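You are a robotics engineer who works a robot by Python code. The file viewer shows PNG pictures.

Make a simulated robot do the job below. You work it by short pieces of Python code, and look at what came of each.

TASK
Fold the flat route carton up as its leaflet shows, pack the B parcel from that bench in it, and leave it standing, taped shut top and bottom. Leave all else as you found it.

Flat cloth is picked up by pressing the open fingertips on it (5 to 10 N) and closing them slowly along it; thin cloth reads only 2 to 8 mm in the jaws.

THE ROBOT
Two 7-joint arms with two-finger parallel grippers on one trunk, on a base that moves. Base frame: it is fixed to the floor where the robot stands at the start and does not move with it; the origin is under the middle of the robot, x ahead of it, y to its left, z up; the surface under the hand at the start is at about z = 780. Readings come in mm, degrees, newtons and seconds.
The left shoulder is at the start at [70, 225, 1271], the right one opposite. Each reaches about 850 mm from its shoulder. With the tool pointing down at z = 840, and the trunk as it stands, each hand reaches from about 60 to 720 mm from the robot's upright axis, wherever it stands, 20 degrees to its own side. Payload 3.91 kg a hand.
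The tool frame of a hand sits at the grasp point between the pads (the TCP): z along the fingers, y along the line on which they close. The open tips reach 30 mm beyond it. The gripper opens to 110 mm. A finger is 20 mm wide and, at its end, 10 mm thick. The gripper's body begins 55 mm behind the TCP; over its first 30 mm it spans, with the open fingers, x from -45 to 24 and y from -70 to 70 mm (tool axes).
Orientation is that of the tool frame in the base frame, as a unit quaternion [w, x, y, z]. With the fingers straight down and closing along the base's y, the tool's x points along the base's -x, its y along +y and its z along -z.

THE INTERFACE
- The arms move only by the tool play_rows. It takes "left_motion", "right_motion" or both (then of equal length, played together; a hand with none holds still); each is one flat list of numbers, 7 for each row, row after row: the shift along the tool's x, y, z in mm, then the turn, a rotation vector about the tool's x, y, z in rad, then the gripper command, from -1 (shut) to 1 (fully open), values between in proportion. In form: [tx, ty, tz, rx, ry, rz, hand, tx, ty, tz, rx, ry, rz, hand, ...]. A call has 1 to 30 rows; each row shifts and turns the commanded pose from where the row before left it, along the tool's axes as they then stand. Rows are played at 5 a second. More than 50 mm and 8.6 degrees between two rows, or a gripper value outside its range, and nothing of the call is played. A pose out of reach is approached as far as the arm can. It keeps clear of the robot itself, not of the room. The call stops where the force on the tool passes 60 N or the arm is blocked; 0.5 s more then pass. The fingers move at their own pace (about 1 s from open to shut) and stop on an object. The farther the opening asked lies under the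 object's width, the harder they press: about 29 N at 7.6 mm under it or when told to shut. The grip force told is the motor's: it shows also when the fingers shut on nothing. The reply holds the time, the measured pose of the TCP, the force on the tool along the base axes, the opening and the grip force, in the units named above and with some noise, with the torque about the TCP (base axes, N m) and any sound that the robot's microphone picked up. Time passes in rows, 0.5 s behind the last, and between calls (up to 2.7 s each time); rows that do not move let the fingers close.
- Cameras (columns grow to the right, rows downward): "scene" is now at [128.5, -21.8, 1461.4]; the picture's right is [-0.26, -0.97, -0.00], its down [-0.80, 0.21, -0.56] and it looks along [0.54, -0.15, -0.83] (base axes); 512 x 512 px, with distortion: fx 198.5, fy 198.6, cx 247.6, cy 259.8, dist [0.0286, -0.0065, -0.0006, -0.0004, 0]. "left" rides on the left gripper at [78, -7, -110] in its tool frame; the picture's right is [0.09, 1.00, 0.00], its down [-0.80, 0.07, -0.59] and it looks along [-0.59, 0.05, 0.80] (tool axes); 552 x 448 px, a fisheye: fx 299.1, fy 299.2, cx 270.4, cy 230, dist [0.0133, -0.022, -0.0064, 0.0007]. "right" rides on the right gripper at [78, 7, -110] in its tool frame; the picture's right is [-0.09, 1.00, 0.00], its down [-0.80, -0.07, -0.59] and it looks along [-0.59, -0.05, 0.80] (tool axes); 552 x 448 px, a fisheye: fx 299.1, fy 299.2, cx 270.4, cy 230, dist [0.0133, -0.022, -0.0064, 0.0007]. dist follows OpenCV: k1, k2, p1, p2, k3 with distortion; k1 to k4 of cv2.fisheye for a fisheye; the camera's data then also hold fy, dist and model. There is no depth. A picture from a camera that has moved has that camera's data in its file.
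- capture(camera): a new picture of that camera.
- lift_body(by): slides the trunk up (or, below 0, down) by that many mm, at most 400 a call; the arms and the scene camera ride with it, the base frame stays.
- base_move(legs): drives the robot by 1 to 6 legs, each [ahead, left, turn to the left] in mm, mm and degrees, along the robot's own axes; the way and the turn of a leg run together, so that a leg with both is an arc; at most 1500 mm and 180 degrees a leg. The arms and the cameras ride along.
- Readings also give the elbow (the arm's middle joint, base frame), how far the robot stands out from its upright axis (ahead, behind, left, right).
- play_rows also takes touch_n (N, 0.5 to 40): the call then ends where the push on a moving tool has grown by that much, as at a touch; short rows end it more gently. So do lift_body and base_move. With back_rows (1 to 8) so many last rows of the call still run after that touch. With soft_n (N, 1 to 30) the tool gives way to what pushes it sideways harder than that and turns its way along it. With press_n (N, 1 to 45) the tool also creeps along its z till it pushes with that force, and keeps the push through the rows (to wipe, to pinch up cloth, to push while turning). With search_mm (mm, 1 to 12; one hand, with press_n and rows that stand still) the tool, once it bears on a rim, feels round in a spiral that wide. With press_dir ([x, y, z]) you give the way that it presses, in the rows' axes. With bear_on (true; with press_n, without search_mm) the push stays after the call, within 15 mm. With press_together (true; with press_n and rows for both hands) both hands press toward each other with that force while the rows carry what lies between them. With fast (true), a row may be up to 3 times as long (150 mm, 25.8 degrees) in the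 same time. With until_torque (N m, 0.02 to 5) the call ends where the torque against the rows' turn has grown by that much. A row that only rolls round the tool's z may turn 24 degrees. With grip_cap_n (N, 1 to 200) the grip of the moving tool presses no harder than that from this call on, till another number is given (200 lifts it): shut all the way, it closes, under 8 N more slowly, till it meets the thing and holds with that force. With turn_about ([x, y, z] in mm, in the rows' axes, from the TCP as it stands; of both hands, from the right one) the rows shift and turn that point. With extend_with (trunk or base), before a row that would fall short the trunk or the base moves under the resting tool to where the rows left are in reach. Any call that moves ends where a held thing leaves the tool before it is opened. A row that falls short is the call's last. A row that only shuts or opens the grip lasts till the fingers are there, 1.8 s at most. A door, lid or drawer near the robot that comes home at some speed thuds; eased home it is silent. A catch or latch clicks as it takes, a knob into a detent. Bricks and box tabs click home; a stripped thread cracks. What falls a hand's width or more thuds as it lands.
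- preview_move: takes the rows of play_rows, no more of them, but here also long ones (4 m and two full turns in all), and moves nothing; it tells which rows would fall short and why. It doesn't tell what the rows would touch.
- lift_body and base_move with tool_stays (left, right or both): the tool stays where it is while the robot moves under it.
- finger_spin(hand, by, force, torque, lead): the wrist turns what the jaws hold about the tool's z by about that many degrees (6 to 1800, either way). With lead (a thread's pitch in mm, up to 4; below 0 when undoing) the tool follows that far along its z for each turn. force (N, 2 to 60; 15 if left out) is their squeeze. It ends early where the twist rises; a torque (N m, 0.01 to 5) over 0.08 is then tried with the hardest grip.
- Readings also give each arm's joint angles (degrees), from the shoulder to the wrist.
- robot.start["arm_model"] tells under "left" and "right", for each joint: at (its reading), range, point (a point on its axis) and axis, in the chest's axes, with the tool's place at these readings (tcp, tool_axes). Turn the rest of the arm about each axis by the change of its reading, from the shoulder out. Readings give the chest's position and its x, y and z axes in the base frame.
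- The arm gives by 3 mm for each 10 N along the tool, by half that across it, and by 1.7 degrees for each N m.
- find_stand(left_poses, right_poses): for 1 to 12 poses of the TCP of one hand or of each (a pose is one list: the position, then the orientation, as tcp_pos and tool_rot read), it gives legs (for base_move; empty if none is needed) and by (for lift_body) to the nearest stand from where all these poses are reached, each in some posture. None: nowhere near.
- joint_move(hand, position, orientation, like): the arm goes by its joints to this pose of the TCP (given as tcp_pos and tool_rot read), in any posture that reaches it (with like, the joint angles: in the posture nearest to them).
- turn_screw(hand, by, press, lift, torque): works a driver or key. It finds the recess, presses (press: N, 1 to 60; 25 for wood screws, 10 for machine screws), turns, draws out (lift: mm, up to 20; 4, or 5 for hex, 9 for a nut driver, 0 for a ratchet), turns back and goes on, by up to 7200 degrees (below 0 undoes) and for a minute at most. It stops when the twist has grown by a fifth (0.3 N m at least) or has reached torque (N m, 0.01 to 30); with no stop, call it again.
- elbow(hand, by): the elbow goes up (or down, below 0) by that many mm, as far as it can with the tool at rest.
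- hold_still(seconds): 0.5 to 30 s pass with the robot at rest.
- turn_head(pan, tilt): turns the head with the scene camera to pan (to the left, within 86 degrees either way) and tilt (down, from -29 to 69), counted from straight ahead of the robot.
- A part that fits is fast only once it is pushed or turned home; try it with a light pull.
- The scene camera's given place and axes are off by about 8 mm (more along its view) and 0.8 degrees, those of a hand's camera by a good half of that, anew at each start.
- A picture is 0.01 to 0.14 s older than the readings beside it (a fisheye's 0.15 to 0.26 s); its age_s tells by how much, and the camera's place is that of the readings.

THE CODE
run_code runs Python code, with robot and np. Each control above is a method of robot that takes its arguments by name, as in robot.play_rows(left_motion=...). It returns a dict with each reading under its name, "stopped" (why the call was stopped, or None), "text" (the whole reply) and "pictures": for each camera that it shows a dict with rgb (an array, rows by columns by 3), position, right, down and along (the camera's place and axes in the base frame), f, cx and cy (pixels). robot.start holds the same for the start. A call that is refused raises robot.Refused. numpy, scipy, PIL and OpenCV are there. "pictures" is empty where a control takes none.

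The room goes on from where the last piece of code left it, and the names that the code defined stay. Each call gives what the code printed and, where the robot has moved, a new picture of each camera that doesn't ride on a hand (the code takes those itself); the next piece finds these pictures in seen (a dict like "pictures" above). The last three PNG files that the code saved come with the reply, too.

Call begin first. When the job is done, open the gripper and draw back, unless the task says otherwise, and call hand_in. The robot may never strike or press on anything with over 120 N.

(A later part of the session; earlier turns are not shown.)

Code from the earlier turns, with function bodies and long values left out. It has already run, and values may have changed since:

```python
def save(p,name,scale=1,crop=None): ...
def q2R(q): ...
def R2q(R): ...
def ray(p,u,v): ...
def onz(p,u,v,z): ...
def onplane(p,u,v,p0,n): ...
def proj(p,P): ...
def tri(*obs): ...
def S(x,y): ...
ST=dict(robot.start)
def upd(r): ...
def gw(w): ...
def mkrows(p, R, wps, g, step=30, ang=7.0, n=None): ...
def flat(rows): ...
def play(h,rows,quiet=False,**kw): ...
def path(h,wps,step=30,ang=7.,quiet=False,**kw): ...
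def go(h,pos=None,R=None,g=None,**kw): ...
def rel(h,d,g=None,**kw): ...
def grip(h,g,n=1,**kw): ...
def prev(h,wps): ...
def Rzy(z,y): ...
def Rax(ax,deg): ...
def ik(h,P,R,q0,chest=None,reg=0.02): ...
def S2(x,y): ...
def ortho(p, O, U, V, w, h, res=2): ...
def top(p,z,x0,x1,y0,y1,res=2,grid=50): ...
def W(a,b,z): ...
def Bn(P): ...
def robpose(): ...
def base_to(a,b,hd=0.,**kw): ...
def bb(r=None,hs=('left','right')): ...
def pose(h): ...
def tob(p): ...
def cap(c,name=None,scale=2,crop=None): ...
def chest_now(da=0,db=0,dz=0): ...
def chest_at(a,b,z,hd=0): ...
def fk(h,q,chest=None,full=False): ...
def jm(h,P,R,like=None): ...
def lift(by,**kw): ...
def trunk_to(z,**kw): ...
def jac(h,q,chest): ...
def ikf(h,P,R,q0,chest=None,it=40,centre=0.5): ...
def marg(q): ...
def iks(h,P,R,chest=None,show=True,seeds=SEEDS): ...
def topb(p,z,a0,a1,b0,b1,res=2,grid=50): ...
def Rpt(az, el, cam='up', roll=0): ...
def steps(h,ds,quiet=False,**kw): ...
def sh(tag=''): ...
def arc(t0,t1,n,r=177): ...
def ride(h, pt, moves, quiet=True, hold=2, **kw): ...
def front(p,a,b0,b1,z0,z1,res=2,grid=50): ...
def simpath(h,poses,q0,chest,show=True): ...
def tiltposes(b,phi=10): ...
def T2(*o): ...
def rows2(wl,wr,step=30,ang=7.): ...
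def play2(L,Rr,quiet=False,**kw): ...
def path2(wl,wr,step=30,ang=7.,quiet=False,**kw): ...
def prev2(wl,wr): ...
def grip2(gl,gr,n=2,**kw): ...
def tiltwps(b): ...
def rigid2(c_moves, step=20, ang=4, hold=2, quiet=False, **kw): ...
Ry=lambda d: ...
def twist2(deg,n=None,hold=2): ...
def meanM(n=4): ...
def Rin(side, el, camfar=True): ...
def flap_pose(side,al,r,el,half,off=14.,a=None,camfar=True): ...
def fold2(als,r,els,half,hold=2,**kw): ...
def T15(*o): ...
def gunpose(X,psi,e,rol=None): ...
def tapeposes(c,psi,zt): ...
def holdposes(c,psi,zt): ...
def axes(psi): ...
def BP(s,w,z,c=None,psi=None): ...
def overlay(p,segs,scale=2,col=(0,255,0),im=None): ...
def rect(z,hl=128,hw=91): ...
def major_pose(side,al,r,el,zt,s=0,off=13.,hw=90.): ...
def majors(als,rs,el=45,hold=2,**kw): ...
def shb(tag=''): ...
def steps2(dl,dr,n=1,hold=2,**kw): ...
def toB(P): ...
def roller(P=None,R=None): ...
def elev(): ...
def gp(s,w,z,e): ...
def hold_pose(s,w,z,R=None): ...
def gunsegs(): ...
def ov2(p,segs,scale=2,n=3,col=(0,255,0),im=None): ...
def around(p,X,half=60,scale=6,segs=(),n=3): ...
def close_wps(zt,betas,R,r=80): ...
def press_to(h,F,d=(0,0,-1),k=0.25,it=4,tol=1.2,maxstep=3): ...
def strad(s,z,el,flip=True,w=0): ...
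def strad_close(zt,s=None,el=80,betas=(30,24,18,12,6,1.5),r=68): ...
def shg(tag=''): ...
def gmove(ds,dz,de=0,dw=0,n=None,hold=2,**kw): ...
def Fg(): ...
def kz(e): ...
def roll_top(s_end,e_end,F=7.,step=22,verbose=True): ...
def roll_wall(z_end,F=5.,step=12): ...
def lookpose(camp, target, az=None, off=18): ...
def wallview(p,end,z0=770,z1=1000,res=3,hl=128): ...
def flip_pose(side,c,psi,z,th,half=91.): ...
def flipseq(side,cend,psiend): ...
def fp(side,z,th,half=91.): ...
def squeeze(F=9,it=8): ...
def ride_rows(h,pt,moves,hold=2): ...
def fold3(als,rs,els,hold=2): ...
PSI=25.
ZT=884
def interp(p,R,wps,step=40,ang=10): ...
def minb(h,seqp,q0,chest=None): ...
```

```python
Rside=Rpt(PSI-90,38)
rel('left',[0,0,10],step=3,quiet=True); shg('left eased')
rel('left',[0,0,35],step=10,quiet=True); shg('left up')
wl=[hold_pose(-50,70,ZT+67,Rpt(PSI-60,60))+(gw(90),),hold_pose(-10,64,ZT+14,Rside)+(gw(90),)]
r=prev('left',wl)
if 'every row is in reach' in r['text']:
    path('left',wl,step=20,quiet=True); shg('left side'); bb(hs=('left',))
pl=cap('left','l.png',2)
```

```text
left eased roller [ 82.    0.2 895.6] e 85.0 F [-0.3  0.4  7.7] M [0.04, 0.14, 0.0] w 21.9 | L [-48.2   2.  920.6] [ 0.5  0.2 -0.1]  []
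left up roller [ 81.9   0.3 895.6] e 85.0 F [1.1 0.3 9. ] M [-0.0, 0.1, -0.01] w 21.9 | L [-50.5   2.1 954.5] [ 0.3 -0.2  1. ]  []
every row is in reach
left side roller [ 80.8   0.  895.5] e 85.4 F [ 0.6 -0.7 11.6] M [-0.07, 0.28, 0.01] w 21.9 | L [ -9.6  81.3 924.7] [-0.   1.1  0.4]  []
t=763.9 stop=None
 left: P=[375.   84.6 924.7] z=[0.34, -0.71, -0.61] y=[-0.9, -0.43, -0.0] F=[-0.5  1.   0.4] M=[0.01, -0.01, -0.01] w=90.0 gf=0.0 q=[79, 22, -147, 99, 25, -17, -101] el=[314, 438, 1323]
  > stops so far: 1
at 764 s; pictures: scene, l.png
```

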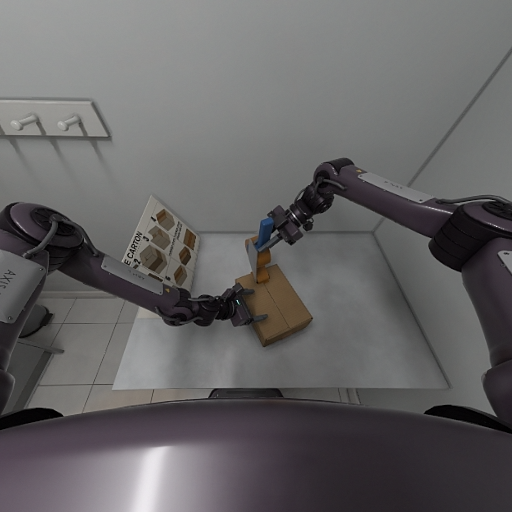

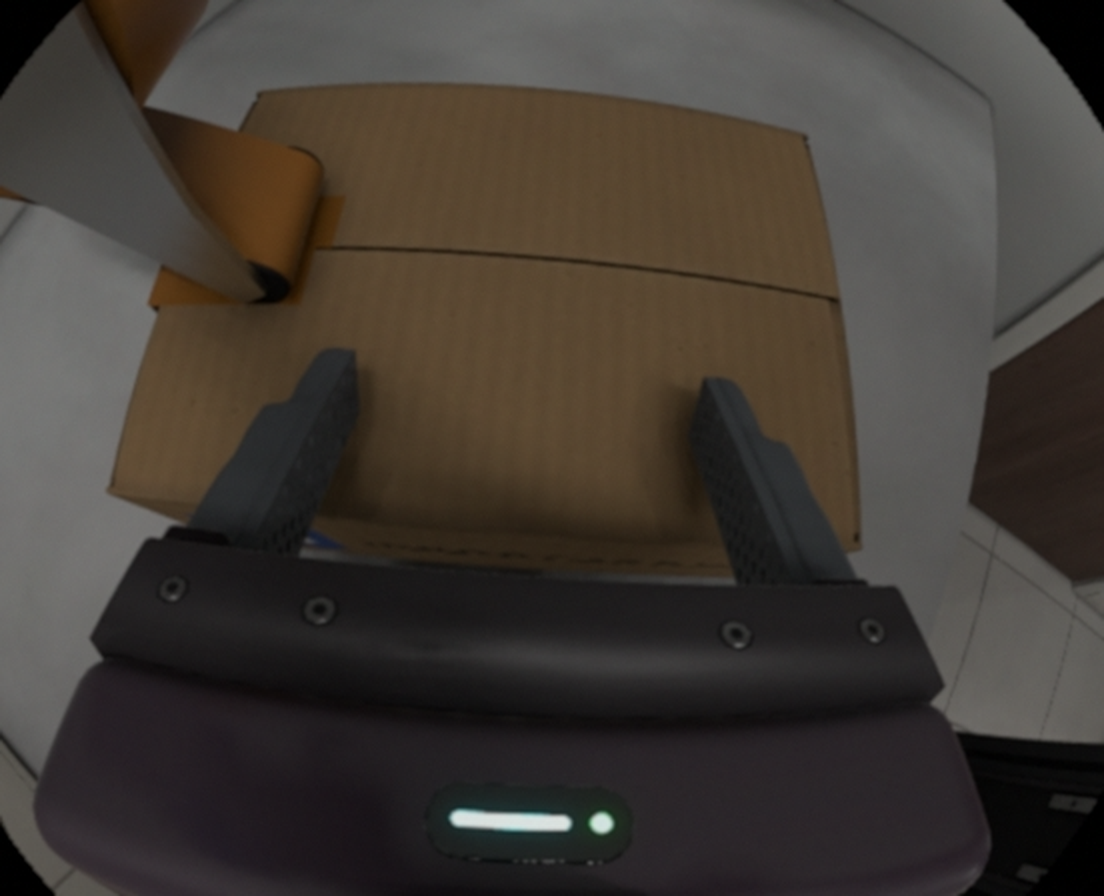

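```python
rel('left',[0,0,-18],step=2,touch_n=4,quiet=True); shg('touch')
print(press_to('left',14)); shg('held')
roll_top(-20,62)
pl=cap('left','l.png',2)
```

```text
touch roller [ 79.5   0.5 896.8] e 85.8 F [ 0.5 -0.2  5.6] M [0.0, 0.13, 0.02] w 21.9 | L [ -8.9  83.1 910.7] [-0.1 -0.1  1.8] stopped in row 9 (left hand): the force on the tool changed  []
12.06
held roller [ 80.    0.4 896.8] e 85.5 F [-0.4 -0.4  3.4] M [-0.01, 0.14, 0.0] w 21.9 | L [ -8.8  81.3 910.5] [ 0.4 -0.8 12.1]  []
 roller [ 59.8  -1.2 895.7] e 80.7 F [0.3 0.1 4.1] M [-0.01, 0.09, 0.03] w 21.9 | L [ -9.   81.2 910.5] [-0.5 -0.3 11.5]  ['heard: rip']
 roller [ 41.2  -0.9 895.2] e 75.7 F [ 0.5 -0.2  8. ] M [-0.03, -0.05, -0.02] w 21.9 | L [ -9.1  81.2 910.5] [ 0.3 -0.1 11.9]  ['heard: rip']
 roller [ 22.1  -0.5 895.3] e 70.9 F [ 0.2 -0.1  5.3] M [-0.06, -0.02, -0.06] w 21.9 | L [ -9.1  81.  910.5] [ 0.   0.2 12.1]  ['heard: rip']
 roller [  1.6  -0.9 895.2] e 66.1 F [1.  0.3 6.2] M [0.0, -0.23, -0.01] w 21.9 | L [ -9.1  81.  910.5] [ 0.4 -0.1 12. ]  ['heard: rip']
 roller [-17.4  -1.7 895.4] e 60.8 F [0.  0.1 7. ] M [0.02, -0.36, -0.04] w 21.9 | L [ -9.3  80.9 910.5] [ 0.2 -0.3 11.8]  []
at 778 s; pictures: scene, l.png
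```

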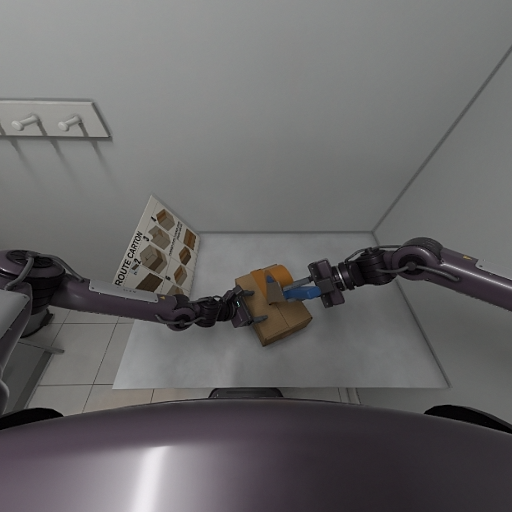

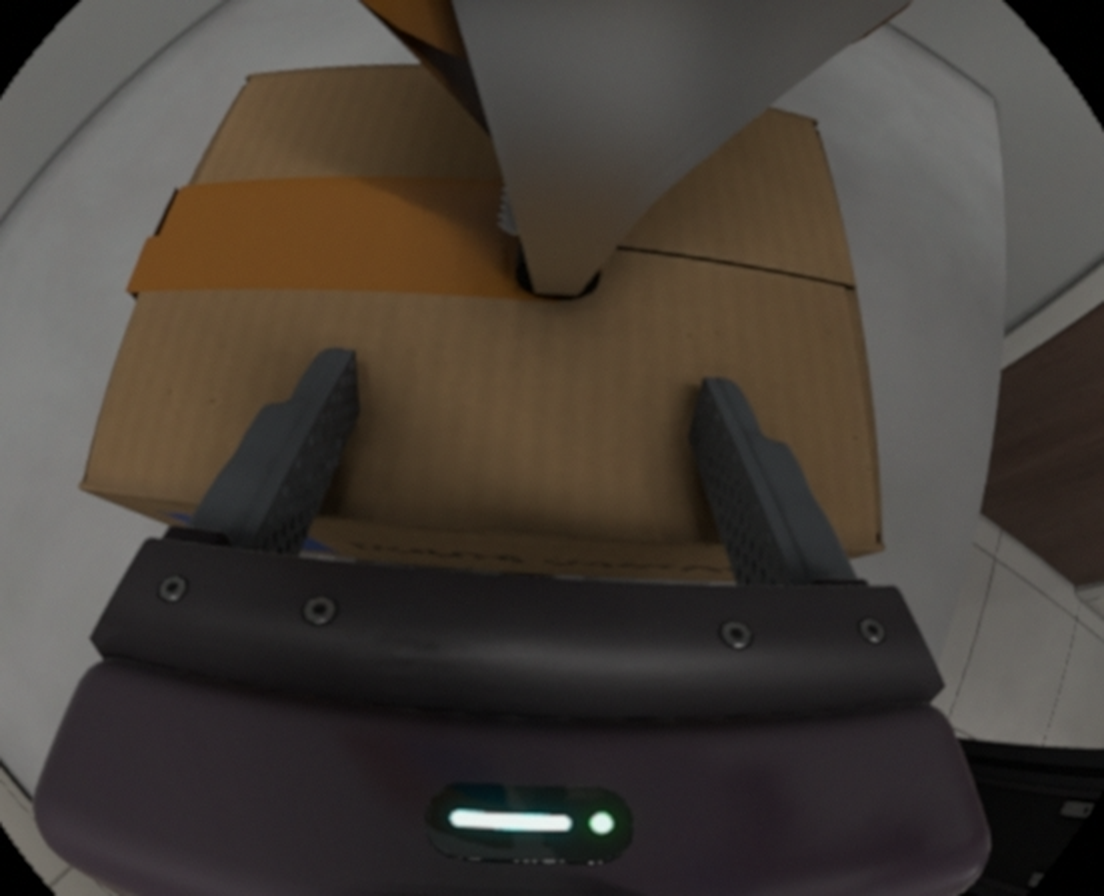

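```python
r=prev('right',[gp(-70,0,ZT+12,47),gp(-120,0,ZT+12,32),gp(-143,0,ZT-5,32),gp(-143,0,ZT-55,32),gp(-143,0,ZT-55,52),gp(-185,0,ZT-55,52)])
if 'every row is in reach' in r['text']:
    roll_top(-120,32,step=20)
    bb(hs=('right',))
    pl=cap('left','l.png',2)
```

```text
every row is in reach
 roller [-34.7  -1.1 895.6] e 56.2 F [-0.2  0.1  6.7] M [0.01, -0.31, 0.02] w 21.9 | L [ -9.5  80.9 911.1] [ 0.1 -0.2 11.7]  ['heard: rip']
 roller [-54.5  -1.8 895.4] e 51.7 F [0.1 0.  6. ] M [-0.0, -0.37, 0.0] w 21.9 | L [ -9.5  80.8 911.1] [ 0.  -0.7 11.5]  ['heard: rip']
 roller [-68.5  -1.2 895. ] e 46.4 F [ 0.4 -0.2  7.2] M [0.04, -0.47, -0.02] w 21.9 | L [ -9.5  80.8 911.1] [ 0.4 -0.3 11.7]  ['heard: rip']
 roller [-88.3  -1.5 895.4] e 41.8 F [-0.  -0.3  6.1] M [-0.03, -0.54, -0.02] w 21.9 | L [ -9.4  80.7 911.1] [ 0.  -0.1 11.8]  ['heard: rip']
 roller [-103.7   -2.2  894.4] e 36.6 F [ 0.5 -0.7  6.8] M [-0.02, -0.65, -0.06] w 21.9 | L [ -9.5  80.7 911.1] [-0.2 -0.7 11.4]  ['heard: rip']
 roller [-121.5   -1.6  895.4] e 31.6 F [-0.2 -0.1  7. ] M [-0.02, -0.76, 0.02] w 21.9 | L [ -9.5  80.8 911.1] [ 0.  -0.1 11.4]  []
t=785.6 stop=None
 right: P=[ 173.6 -105.4 1028.2] z=[0.15, 0.93, -0.32] y=[-0.47, -0.22, -0.85] F=[0.1 1.1 3.6] M=[0.3, -0.7, 0.02] w=21.9 gf=28.5 q=[28, 96, -99, 121, 1, 44, -43] el=[31, -413, 1404]
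  > left_mean force: [0.07, -0.13, 11.37]
  > right_mean force: [-0.21, -0.16, 2.82]
  > stops so far: 1
at 786 s; pictures: scene, l.png
```

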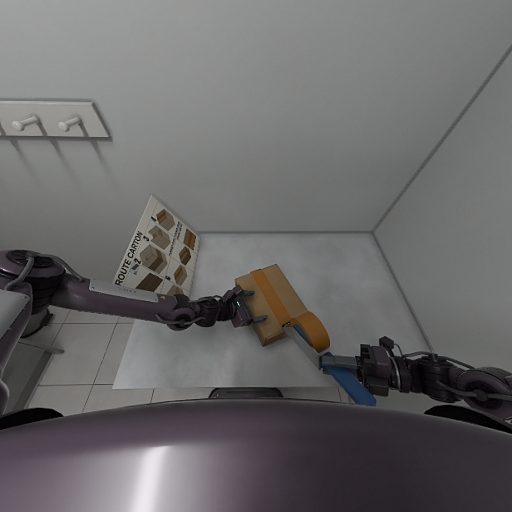

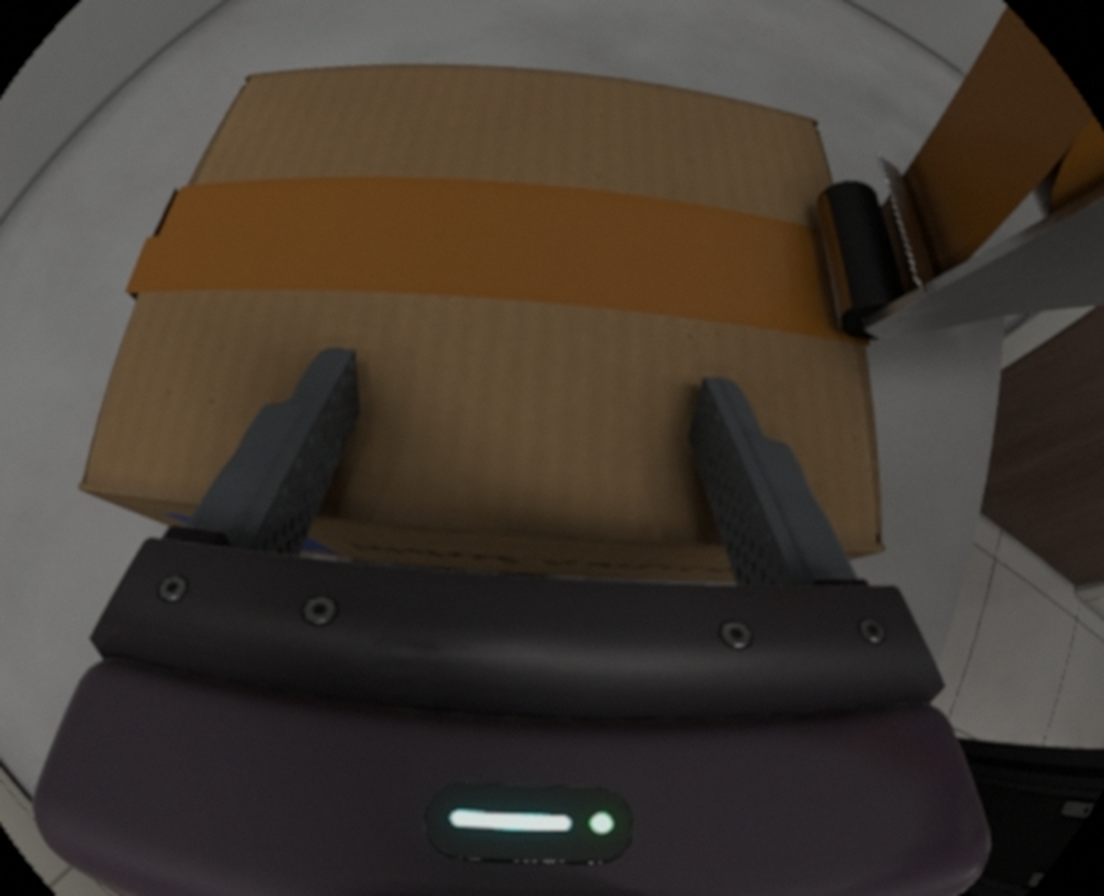

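```python
for d in [(-4,0),(-3,1),(-1.5,0)]:
    gmove(*d); shg()
pl=cap('left','l.png',3,(330,50,552,260))
```

```text
roller [-125.1   -1.4  894.2] e 31.6 F [ 0.3 -0.2  6.1] M [-0.08, -0.7, -0.07] w 21.9 | L [ -9.5  80.7 911.1] [-0.2 -0.4 11.9]  []
 roller [-134.8   -1.1  888.2] e 33.9 F [-2.7  0.   3.6] M [-0.07, 0.42, 0.0] w 21.9 | L [ -9.9  80.6 911.1] [ 0.4 -0.1 11.5]  []
 roller [-134.9   -0.8  888.6] e 33.9 F [-1.4 -0.1  0.6] M [-0.05, 0.42, 0.0] w 21.9 | L [ -9.6  80.5 911.1] [-0.  -0.4 11.9]  []
at 788 s; pictures: scene, l.png
```

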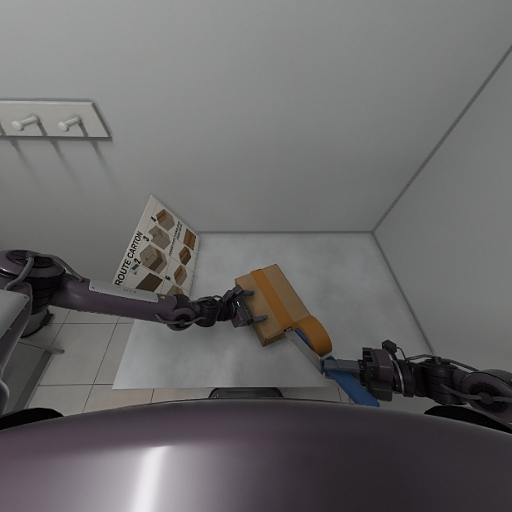

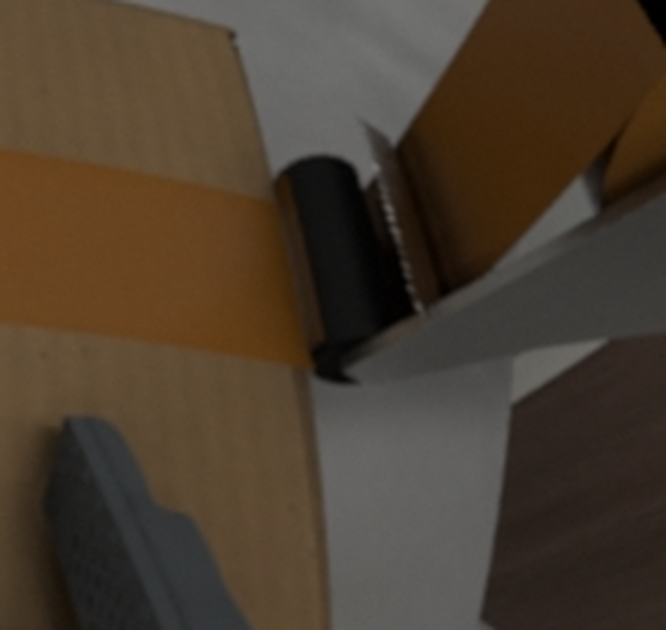

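```python
for d in [(0,-3),(-1.5,-3),(-1,-2),(0,-3)]:
    gmove(*d); shg()
    if abs(Fg()).max()>9: break
pl=cap('left','l.png',3,(330,50,552,260))
```

```text
roller [-134.6   -0.6  887.4] e 33.6 F [-3.9  0.1  3.3] M [-0.06, 0.39, -0.03] w 21.9 | L [ -9.8  80.6 911.1] [-0.1 -0.5 11.3]  []
 roller [-135.    -1.   887.3] e 32.8 F [-6.8  0.4  8.1] M [-0.06, 0.02, 0.01] w 21.9 | L [-10.   80.9 911.1] [ 0.2  0.  11.3]  []
 roller [-135.6   -1.   887.2] e 32.4 F [-8.2  0.2 10.2] M [-0.11, -0.13, -0.02] w 21.9 | L [-10.   80.9 911.1] [ 0.8 -0.4 11.5]  []
at 790 s; pictures: scene, l.png
```

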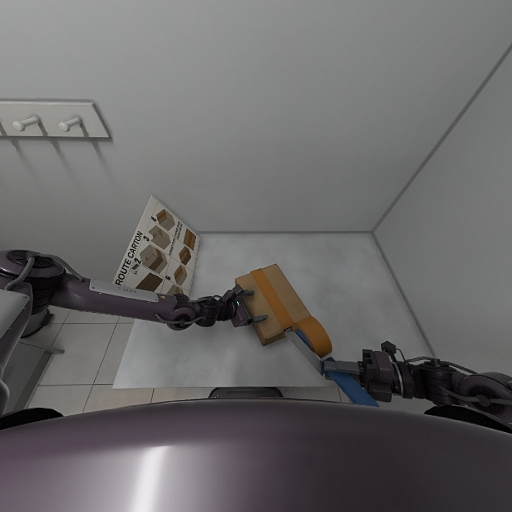

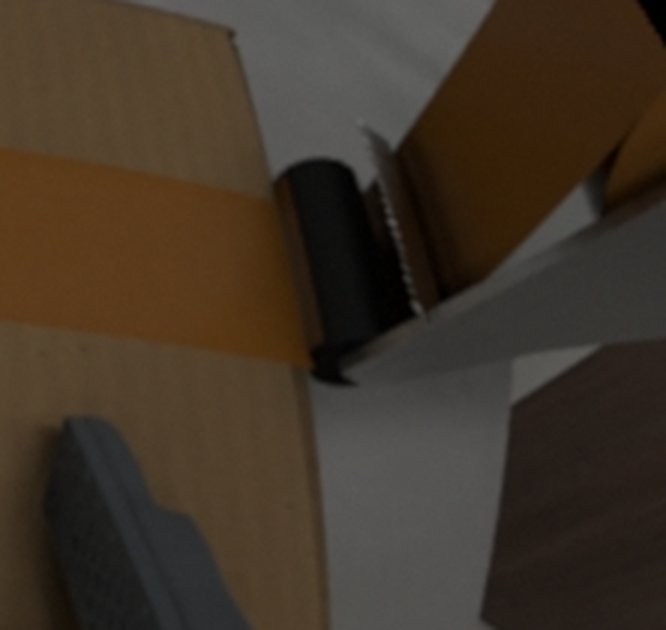

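```python
gmove(-3,1); shg()
for i in range(4):
    f=Fg()
    if toB(roller())[2]<882.5: break
    n_=np.array([f[0],f[2]]); m=np.linalg.norm(n_)
    if m<1.5: d=np.array([0,-3.])
    else:
        n_/=m; t_=np.array([-n_[1],n_[0]]); d=t_*2.5+n_*np.clip((m-5)*0.35,-1.5,2.5)
    gmove(d[0],d[1]); shg(str(np.round(d,1)))
```

```text
roller [-139.6   -1.9  881.3] e 33.9 F [-3.3  0.2  3.2] M [-0.06, 0.54, -0.01] w 21.9 | L [ -9.4  80.5 911.1] [-0.   0.2 12.5]  []
at 791 s; pictures: scene
```

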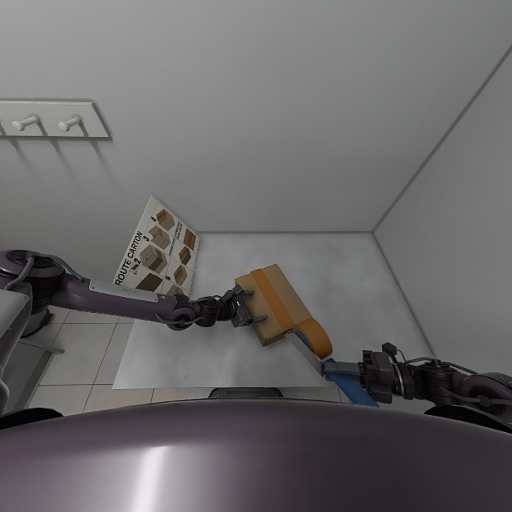

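```python
gmove(0,-3); shg()
gmove(0,-3); shg()
pl=cap('left','l.png',3,(330,50,552,260))
```

```text
roller [-140.1    0.3  879.3] e 34.1 F [-2.5  0.4  0.7] M [0.05, 0.65, -0.02] w 21.9 | L [ -9.5  80.6 911.1] [ 0.1  0.2 11.4]  []
 roller [-140.6   -2.   875.2] e 34.0 F [-2.  -0.1 -0.3] M [-0.04, 0.63, -0.05] w 21.9 | L [ -9.5  80.6 911.1] [-0.1  0.1 11.7]  []
at 792 s; pictures: scene, l.png
```

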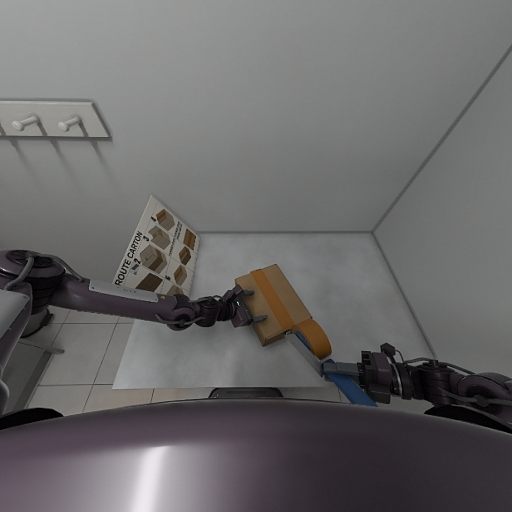

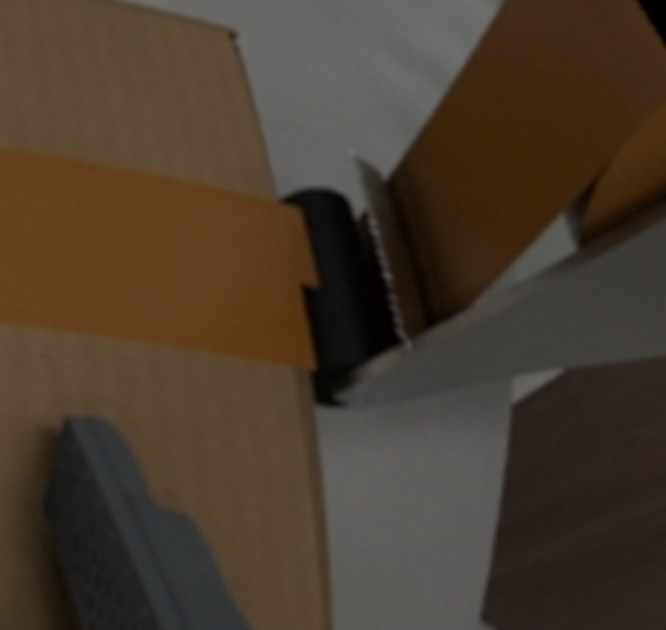

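```python
gmove(2.2,-1); shg()
if -Fg()[0]<4: gmove(1.5,-1); shg()
roll_wall(ZT-57,F=5.5,step=10)
bb(hs=('right',))
ps=cap('scene','s.png',4,(220,240,420,420))
```

```text
roller [-138.9   -0.3  874.7] e 34.2 F [-3.8  0.5  0.8] M [0.0, 0.81, -0.03] w 21.9 | L [ -9.6  80.6 911.1] [-0.2 -0.2 12.2]  []
 roller [-139.4   -1.1  871.6] e 34.5 F [-4.1  0.2  0.9] M [0.03, 0.86, -0.03] w 21.9 | L [ -9.6  80.6 911.1] [-0.  -0.2 11.9]  ['heard: rip']
 roller [-139.    -0.4  862.1] e 34.6 F [-5.3  0.3  0.3] M [0.01, 0.93, -0.03] w 21.9 | L [ -9.7  80.6 911.1] [ 0.  -0.3 11.8]  []
 roller [-139.3   -0.9  855.2] e 34.6 F [-4.9 -0.3  0.5] M [0.03, 0.93, -0.05] w 21.9 | L [ -9.7  80.6 911.1] [-0.1 -0.2 11.8]  []
 roller [-138.1   -1.2  844.9] e 34.8 F [-4.8  0.3  0.4] M [-0.03, 1.04, -0.04] w 21.9 | L [ -9.7  80.6 911.1] [ 0.3  0.2 11.4]  []
 roller [-137.2   -1.7  834.4] e 34.8 F [-5.2 -0.2  0.7] M [-0.03, 1.03, -0.05] w 21.9 | L [ -9.7  80.6 911.1] [ 0.1 -0.1 11.8]  ['heard: rip']
 roller [-137.    -1.6  826.5] e 34.9 F [-5.2  0.1  0.4] M [-0.04, 1.0, -0.1] w 21.9 | L [ -9.7  80.6 911.1] [ 0.   0.2 12.4]  ['heard: snap, rip']
t=797.9 stop=None
 right: P=[ 166.8 -108.6  967.8] z=[0.13, 0.93, -0.35] y=[-0.52, -0.24, -0.82] F=[-4.9 -2.4 -3.3] M=[-0.46, 0.89, -0.1] w=21.9 gf=29.2 q=[25, 87, -100, 111, 4, 44, -42] el=[50, -413, 1359]
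  > left_mean force: [-0.05, 0.24, 12.36]
  > right_mean force: [-5.08, -1.22, -3.79]
  > heard: snap, rip
  > stops so far: 1
at 798 s; pictures: scene, s.png
```

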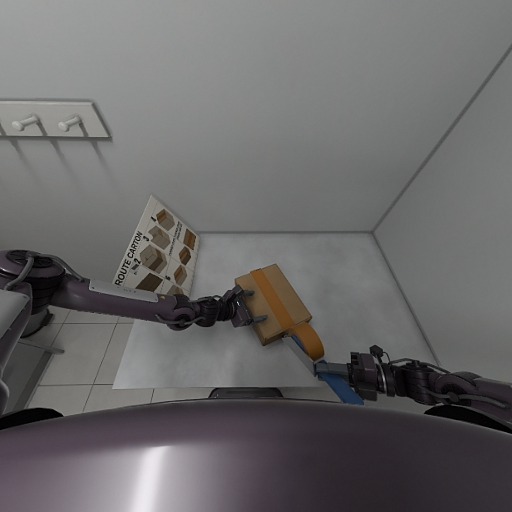

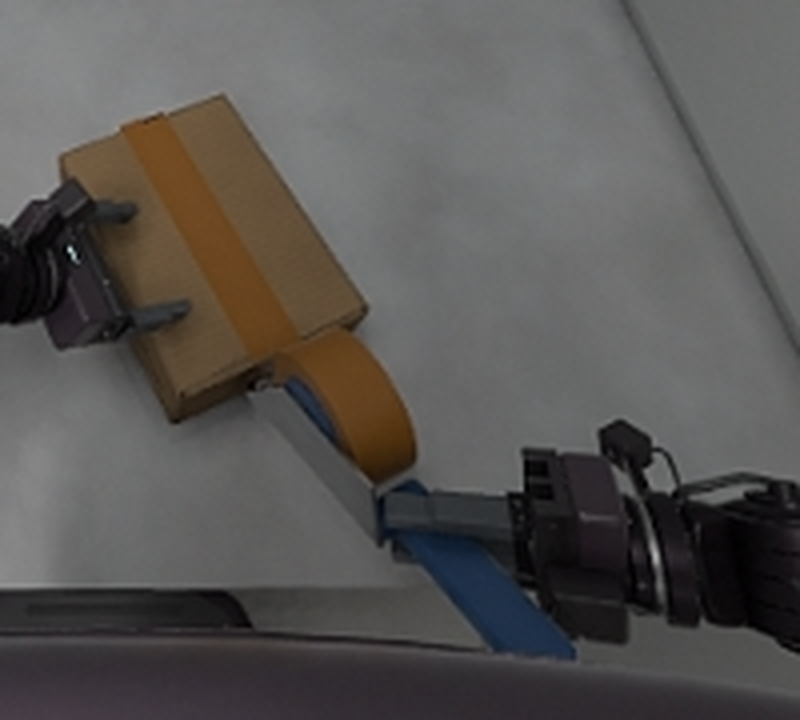

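```python
gmove(-3,0); shg('eased')
pl=cap('left','l0.png',3,(330,50,552,260))
lp=lookpose(BP(-215,235,965),BP(-140,0,835),off=14)
print(toB(lp[0]),lp[1][:,2], toB(lp[0]+lp[1]@np.array([0,0,30.])))
wl=[(pose('left')[0]+[0,0,40],pose('left')[1]),(BP(-100,150,945),Rpt(PSI-85,25)),lp]
prev('left',wl); simpath('left',interp(*pose('left'),wl),ST['left_joint angles'],None);
```

```text
eased roller [-137.3   -0.7  827.3] e 34.4 F [-3.3  0.  -0.3] M [-0.04, 0.76, -0.04] w 21.9 | L [ -9.6  80.6 911.1] [-0.1 -0.4 12. ]  []
[-183.9  137.6  877. ] [ 0.7 -0.7 -0.1] [-174.8  109.2  874.2]
every row is in reach
   m 35 e 0.0 [  59   40 -112  104    3  -14 -121] [ 241  515 1262]
   m 36 e 0.0 [  48   45 -108  108    9  -14 -131] [ 202  535 1239]
   m 33 e 0.0 [  39   49 -107  111   18  -11 -139] [ 169  548 1224]
   m 26 e 0.0 [  31   51 -107  112   26   -7 -146] [ 140  555 1214]
   m 21 e 0.0 [  22   44 -107  104   39    0 -151] [ 120  528 1177]
   m 20 e 0.0 [  13   36 -105   92   49    8 -152] [  90  494 1143]
   m 22 e 0.0 [   2   26  -99   78   55   20 -150] [  46  451 1115]
at 799 s; pictures: scene, l0.png
```

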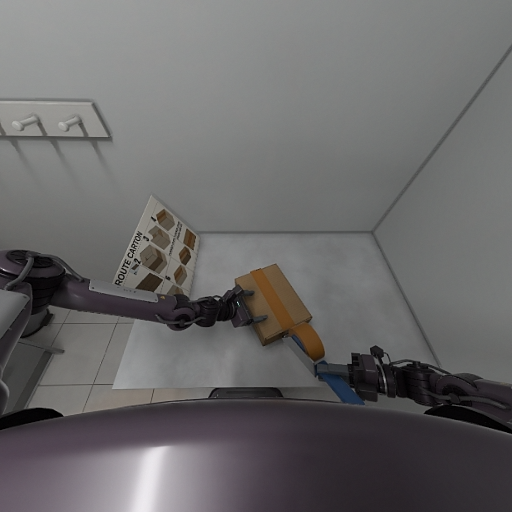

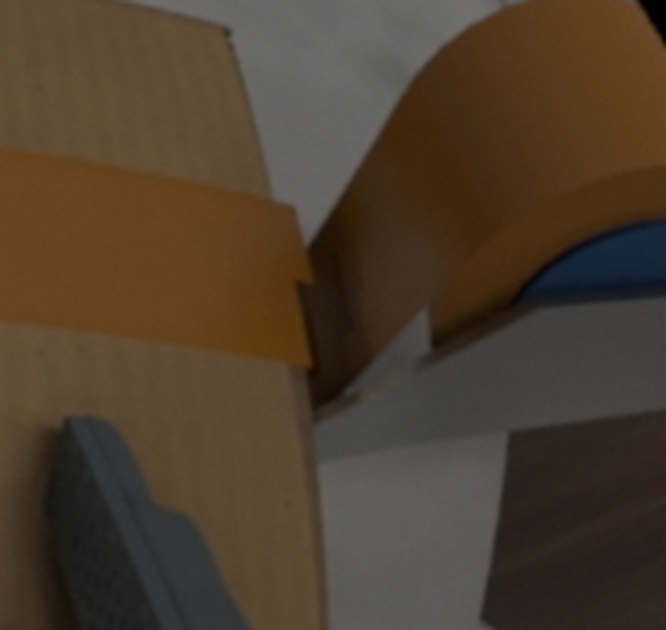

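```python
gmove(-3,0); shg('eased')
if -Fg()[0]>1.8: gmove(-2,0); shg('eased')
rel('left',[0,0,10],step=3,quiet=True); shg('left eased')
lp=lookpose(BP(-200,250,950),BP(-140,0,835),off=14)
wl=[(pose('left')[0]+[0,0,30],pose('left')[1]),(BP(-100,160,945),Rpt(PSI-85,25)),lp]
print(toB(lp[0]),lp[1][:,2], toB(lp[0]+lp[1]@np.array([0,0,30.])))
path('left',wl,step=20,quiet=True,touch_n=8); shg('look')
pl=cap('left','l.png',2); save(pl,'l2.png',5,(180,60,380,230))
```

```text
eased roller [-136.9   -2.8  828.4] e 33.8 F [-1.9 -0.3 -0.1] M [0.01, 0.5, 0.0] w 21.9 | L [ -9.6  80.6 911.1] [-0.3  0.2 11.8]  []
eased roller [-137.9   -1.7  831.3] e 33.3 F [-0.1 -0.3  0.1] M [-0.01, 0.31, 0.0] w 21.9 | L [ -9.5  80.6 911.1] [-0.1  0.  12.2]  []
left eased roller [-138.6   -1.2  830.3] e 33.5 F [ 0.  -1.1 -0.1] M [-0.03, 0.31, 0.01] w 21.9 | L [ -8.3  82.3 914.6] [-0.  -0.5 -0.9]  []
[-174.9  145.3  868.8] [ 0.6 -0.8 -0. ] [-167.9  116.2  867.9]
look roller [-138.5   -0.7  831.1] e 33.5 F [-0.1 -0.6 -0.8] M [-0.02, 0.33, 0.03] w 21.9 | L [-175.8  144.8  867.3] [0.4 0.4 0.8]  []
at 812 s; pictures: scene, l.png, l2.png
```

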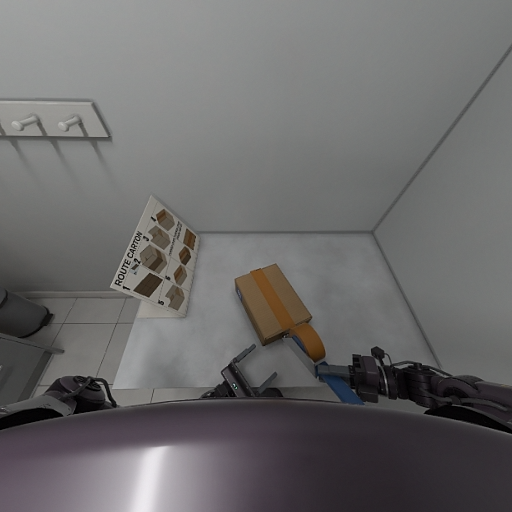

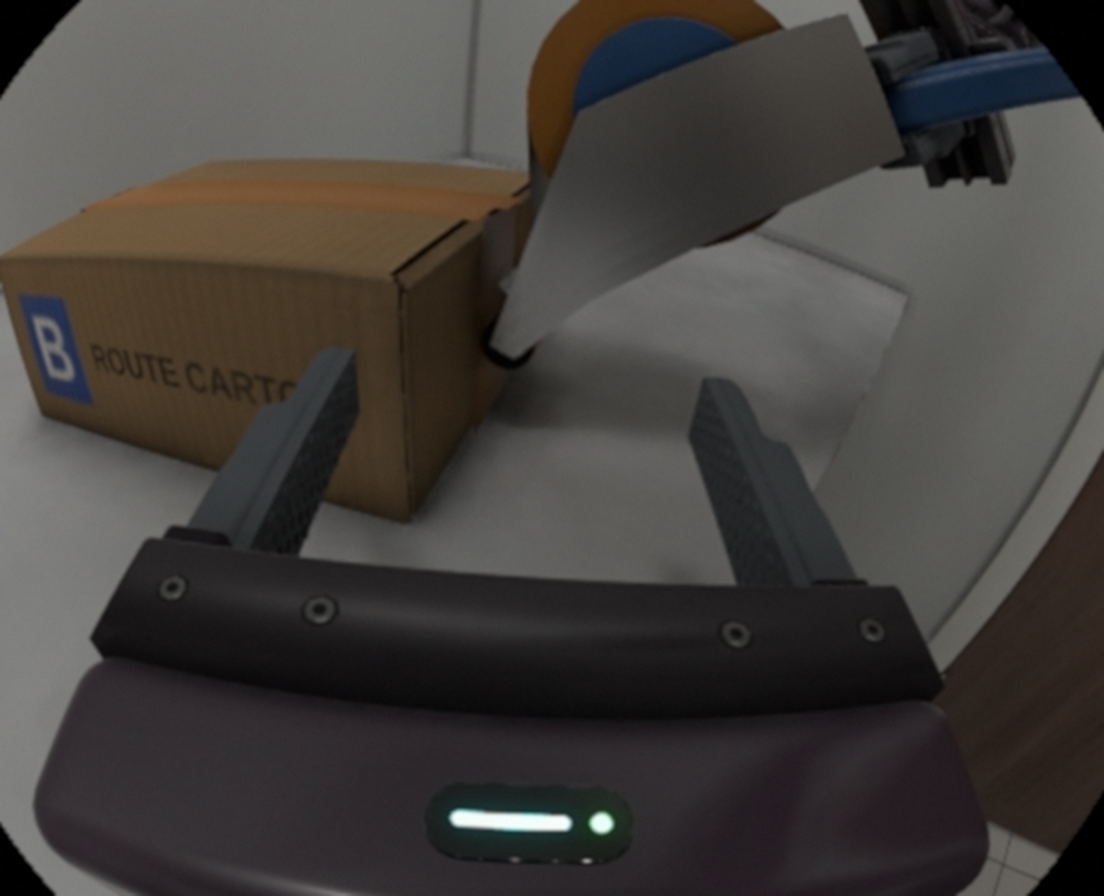

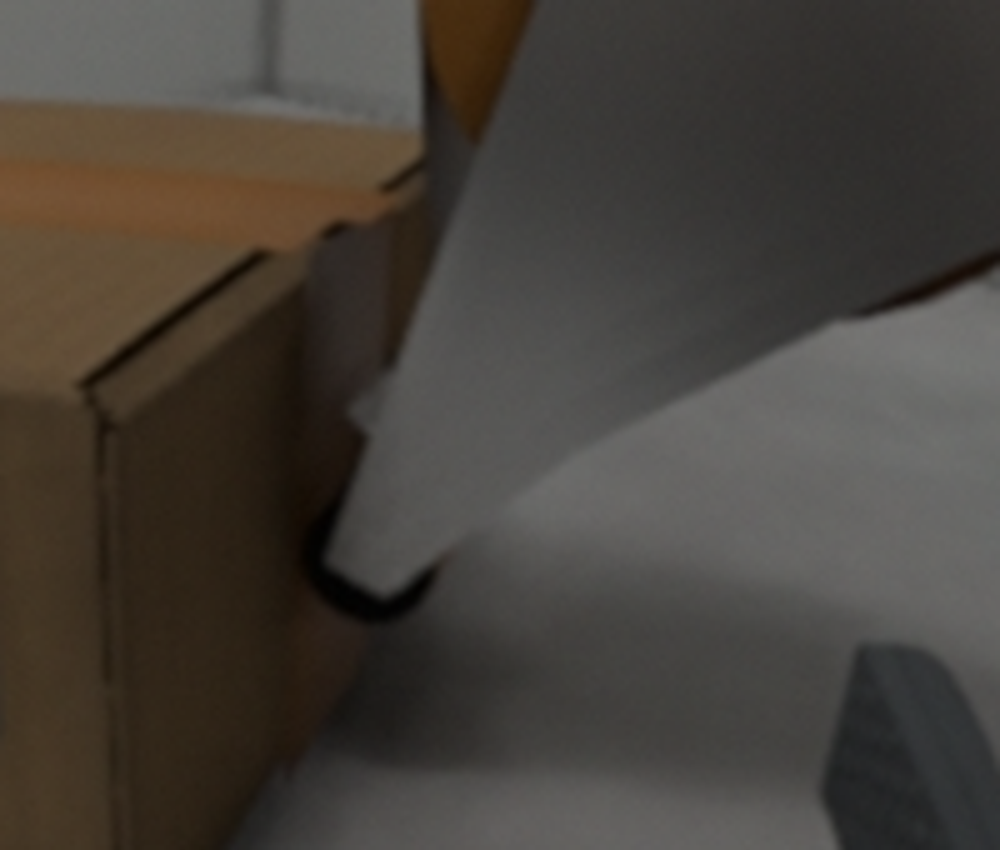

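```python
gmove(-5,0); shg()
gmove(-5,0); shg()
pl=cap('left'); save(pl,'l1.png',5,(180,60,380,230))
gmove(-6,0); shg()
pl=cap('left'); save(pl,'l2.png',5,(180,60,380,230))
```

```text
roller [-142.6   -1.9  829.3] e 33.5 F [-0.4 -0.1  0.4] M [-0.03, 0.35, -0.03] w 21.9 | L [-175.8  144.3  867.1] [-0.  -0.1  0.5]  []
 roller [-145.8   -2.2  831.5] e 32.9 F [ 0.3 -0.2  0.1] M [-0.0, 0.3, -0.01] w 21.9 | L [-175.7  144.3  867. ] [-0.2 -0.1  0. ]  []
 roller [-152.2   -2.5  831.4] e 33.0 F [ 0.1 -0.2  0.1] M [-0.03, 0.32, -0.02] w 21.9 | L [-175.8  144.3  867.1] [0.5 0.1 0.1]  []
at 816 s; pictures: scene, l1.png, l2.png
```

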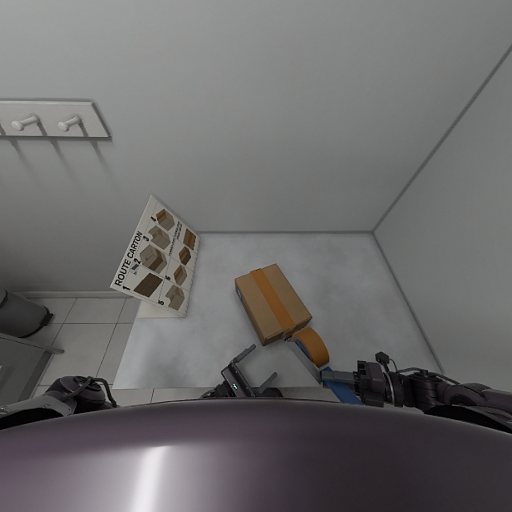

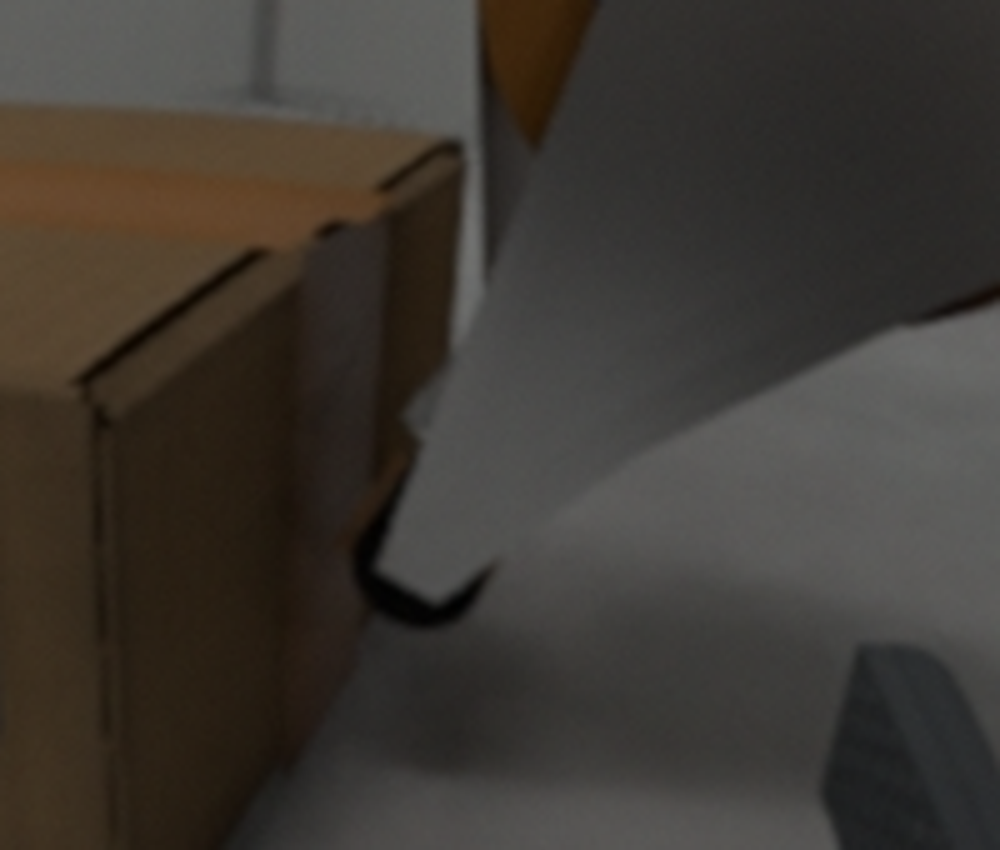

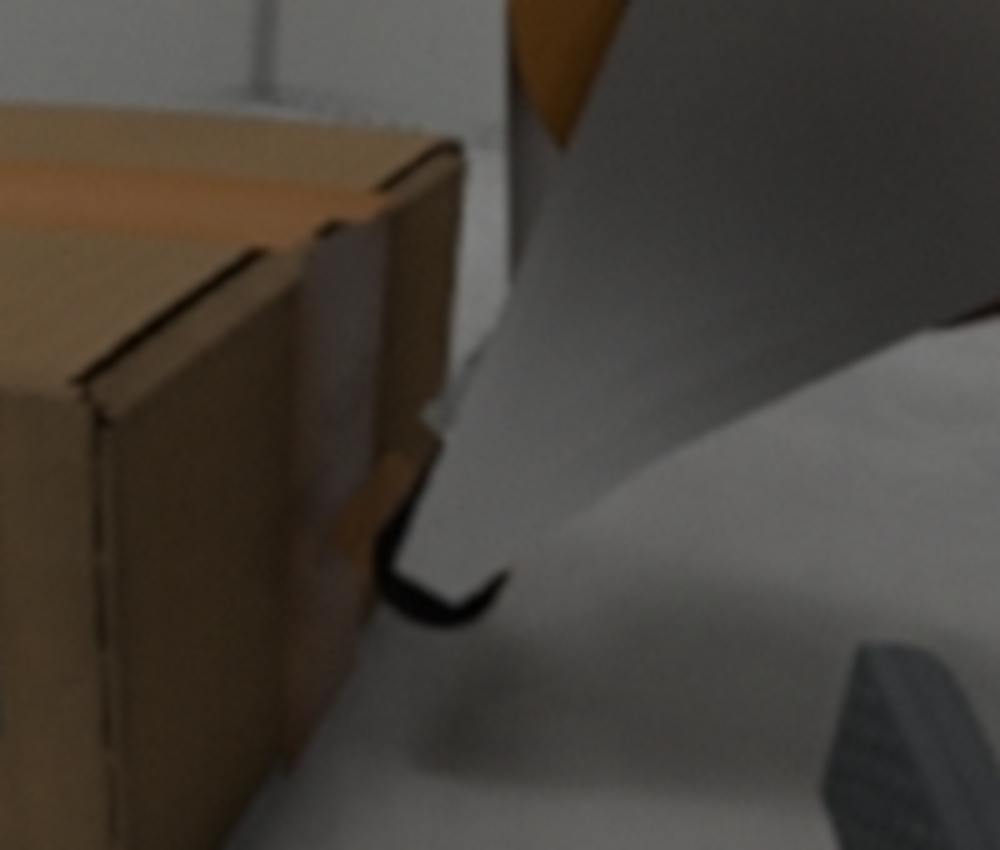

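```python
gmove(-8,0); shg()
pl=cap('left'); save(pl,'l2.png',5,(180,60,380,230))
ps=cap('scene','s.png',6,(250,290,350,380))
```

```text
roller [-159.9   -1.8  830.5] e 32.9 F [-0.4 -0.   0.2] M [-0.05, 0.32, 0.01] w 21.9 | L [-175.8  144.3  867.1] [ 0.1 -0.3  0.2]  []
at 816 s; pictures: scene, l2.png, s.png
```

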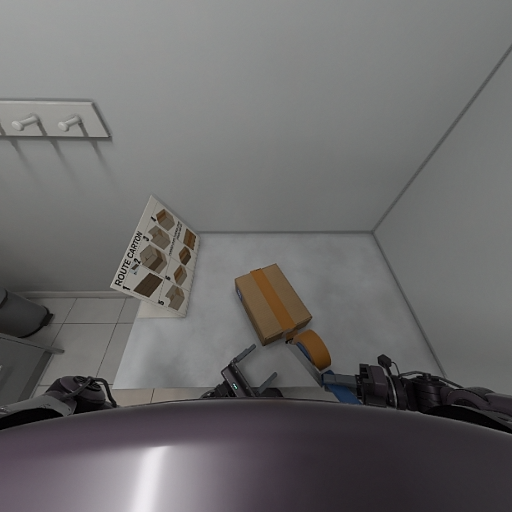

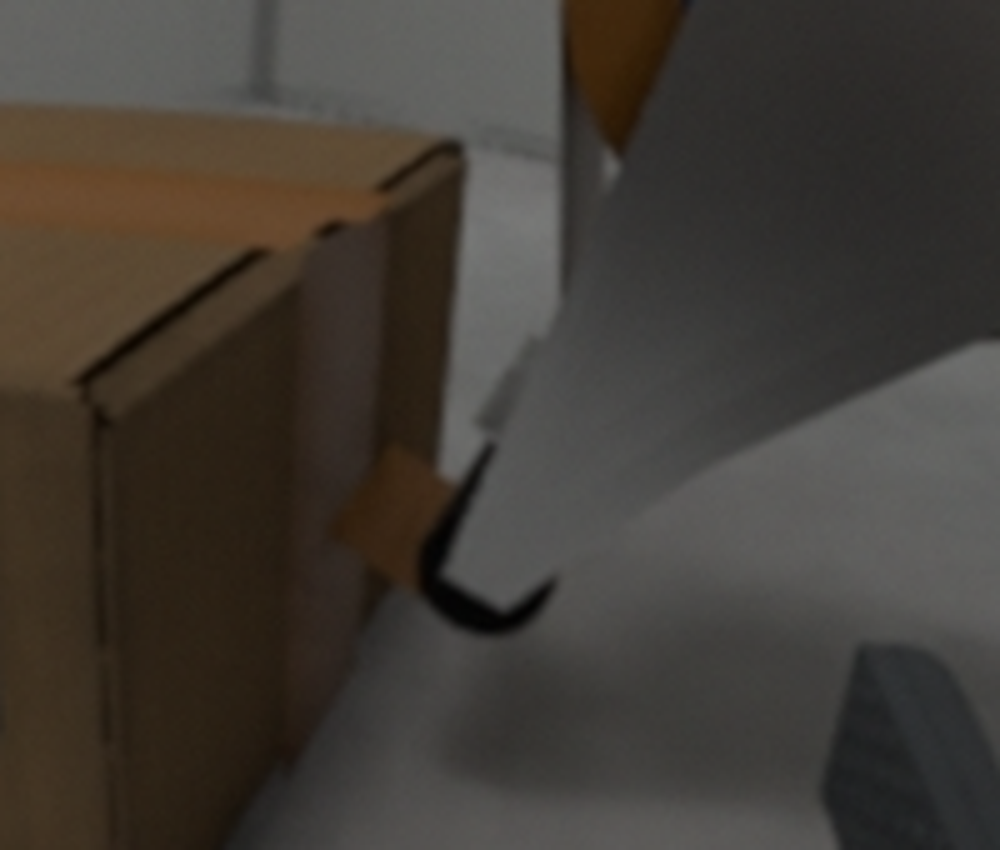

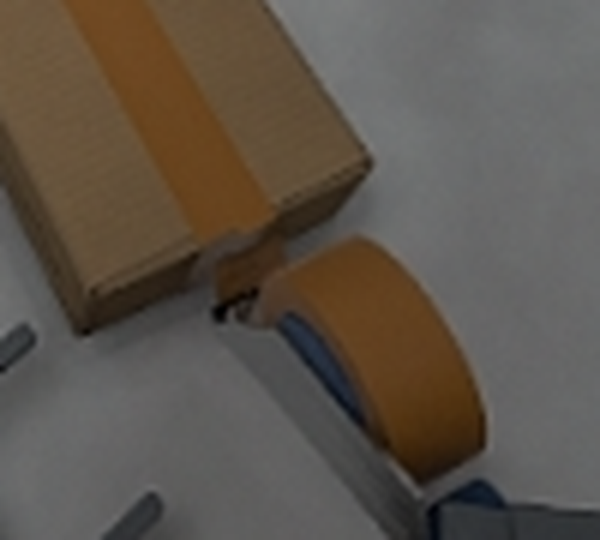

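```python
wl=[(BP(-100,160,950),Rpt(PSI-85,25)),hold_pose(-10,64,ZT+40,Rside),hold_pose(-10,64,ZT+12,Rside)]
path('left',wl,step=20,quiet=True); shg('left back')
rel('left',[0,0,-18],step=2,touch_n=4,quiet=True); shg('touch')
print(press_to('left',14)); shg('held')
gmove(8,-6); shg()
gmove(7,-5); shg()
for i in range(5):
    gmove(3,-0.5); shg()
    if -Fg()[0]>4.2: break
```

```text
left back roller [-159.7   -1.9  830.5] e 32.9 F [-0.4 -0.2  0.3] M [-0.02, 0.36, -0.03] w 21.9 | L [ -9.1  83.3 922.9] [0.3 0.  0.2]  []
touch roller [-159.4   -2.   830.4] e 32.9 F [0.  0.4 0.7] M [-0.01, 0.32, 0.0] w 21.9 | L [ -9.6  83.1 911. ] [ 0.9 -0.3 -0.4] stopped in row 9 (left hand): the force on the tool changed  []
11.9
held roller [-160.    -1.6  830.5] e 32.9 F [ 0.3 -0.6  1.2] M [-0.02, 0.33, -0.02] w 21.9 | L [ -9.   81.4 910.3] [-0.6  0.6 12. ]  []
 roller [-151.2   -1.7  825.7] e 32.9 F [-0.1 -0.   0.2] M [-0.02, 0.33, 0.0] w 21.9 | L [ -9.   81.3 910.3] [ 0.2 -0.  11.7]  []
 roller [-144.6   -2.5  818.8] e 32.9 F [ 0.2 -0.1  0.3] M [-0.02, 0.31, 0.01] w 21.9 | L [ -9.   81.3 910.3] [-0.3  0.1 11.8]  []
 roller [-143.4   -2.2  819.7] e 32.9 F [ 0.5 -0.1  0. ] M [0.02, 0.33, -0.01] w 21.9 | L [ -9.   81.3 910.3] [-0.2 -0.2 11.7]  []
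 roller [-139.    -2.   819.2] e 32.9 F [-0.3 -0.3  0.6] M [0.01, 0.34, 0.01] w 21.9 | L [ -9.   81.3 910.3] [-0.3 -0.3 11.1]  []
 roller [-137.5   -1.   817.6] e 33.4 F [-1.6  0.2  0.1] M [0.04, 0.6, 0.02] w 21.9 | L [ -9.   81.3 910.4] [ 0.5 -0.2 11.4]  []
 roller [-136.8   -3.1  813.6] e 34.0 F [-3.8  0.3  0.1] M [0.04, 0.88, 0.0] w 21.9 | L [ -9.3  81.3 910.4] [ 0.1 -0.2 11.6]  ['heard: rip']
 roller [-135.6   -1.8  813.7] e 34.5 F [-4.9 -0.3 -0. ] M [0.02, 1.08, -0.05] w 21.9 | L [ -9.3  81.2 910.4] [ 0.   0.2 11.7]  []
at 831 s; pictures: scene
```

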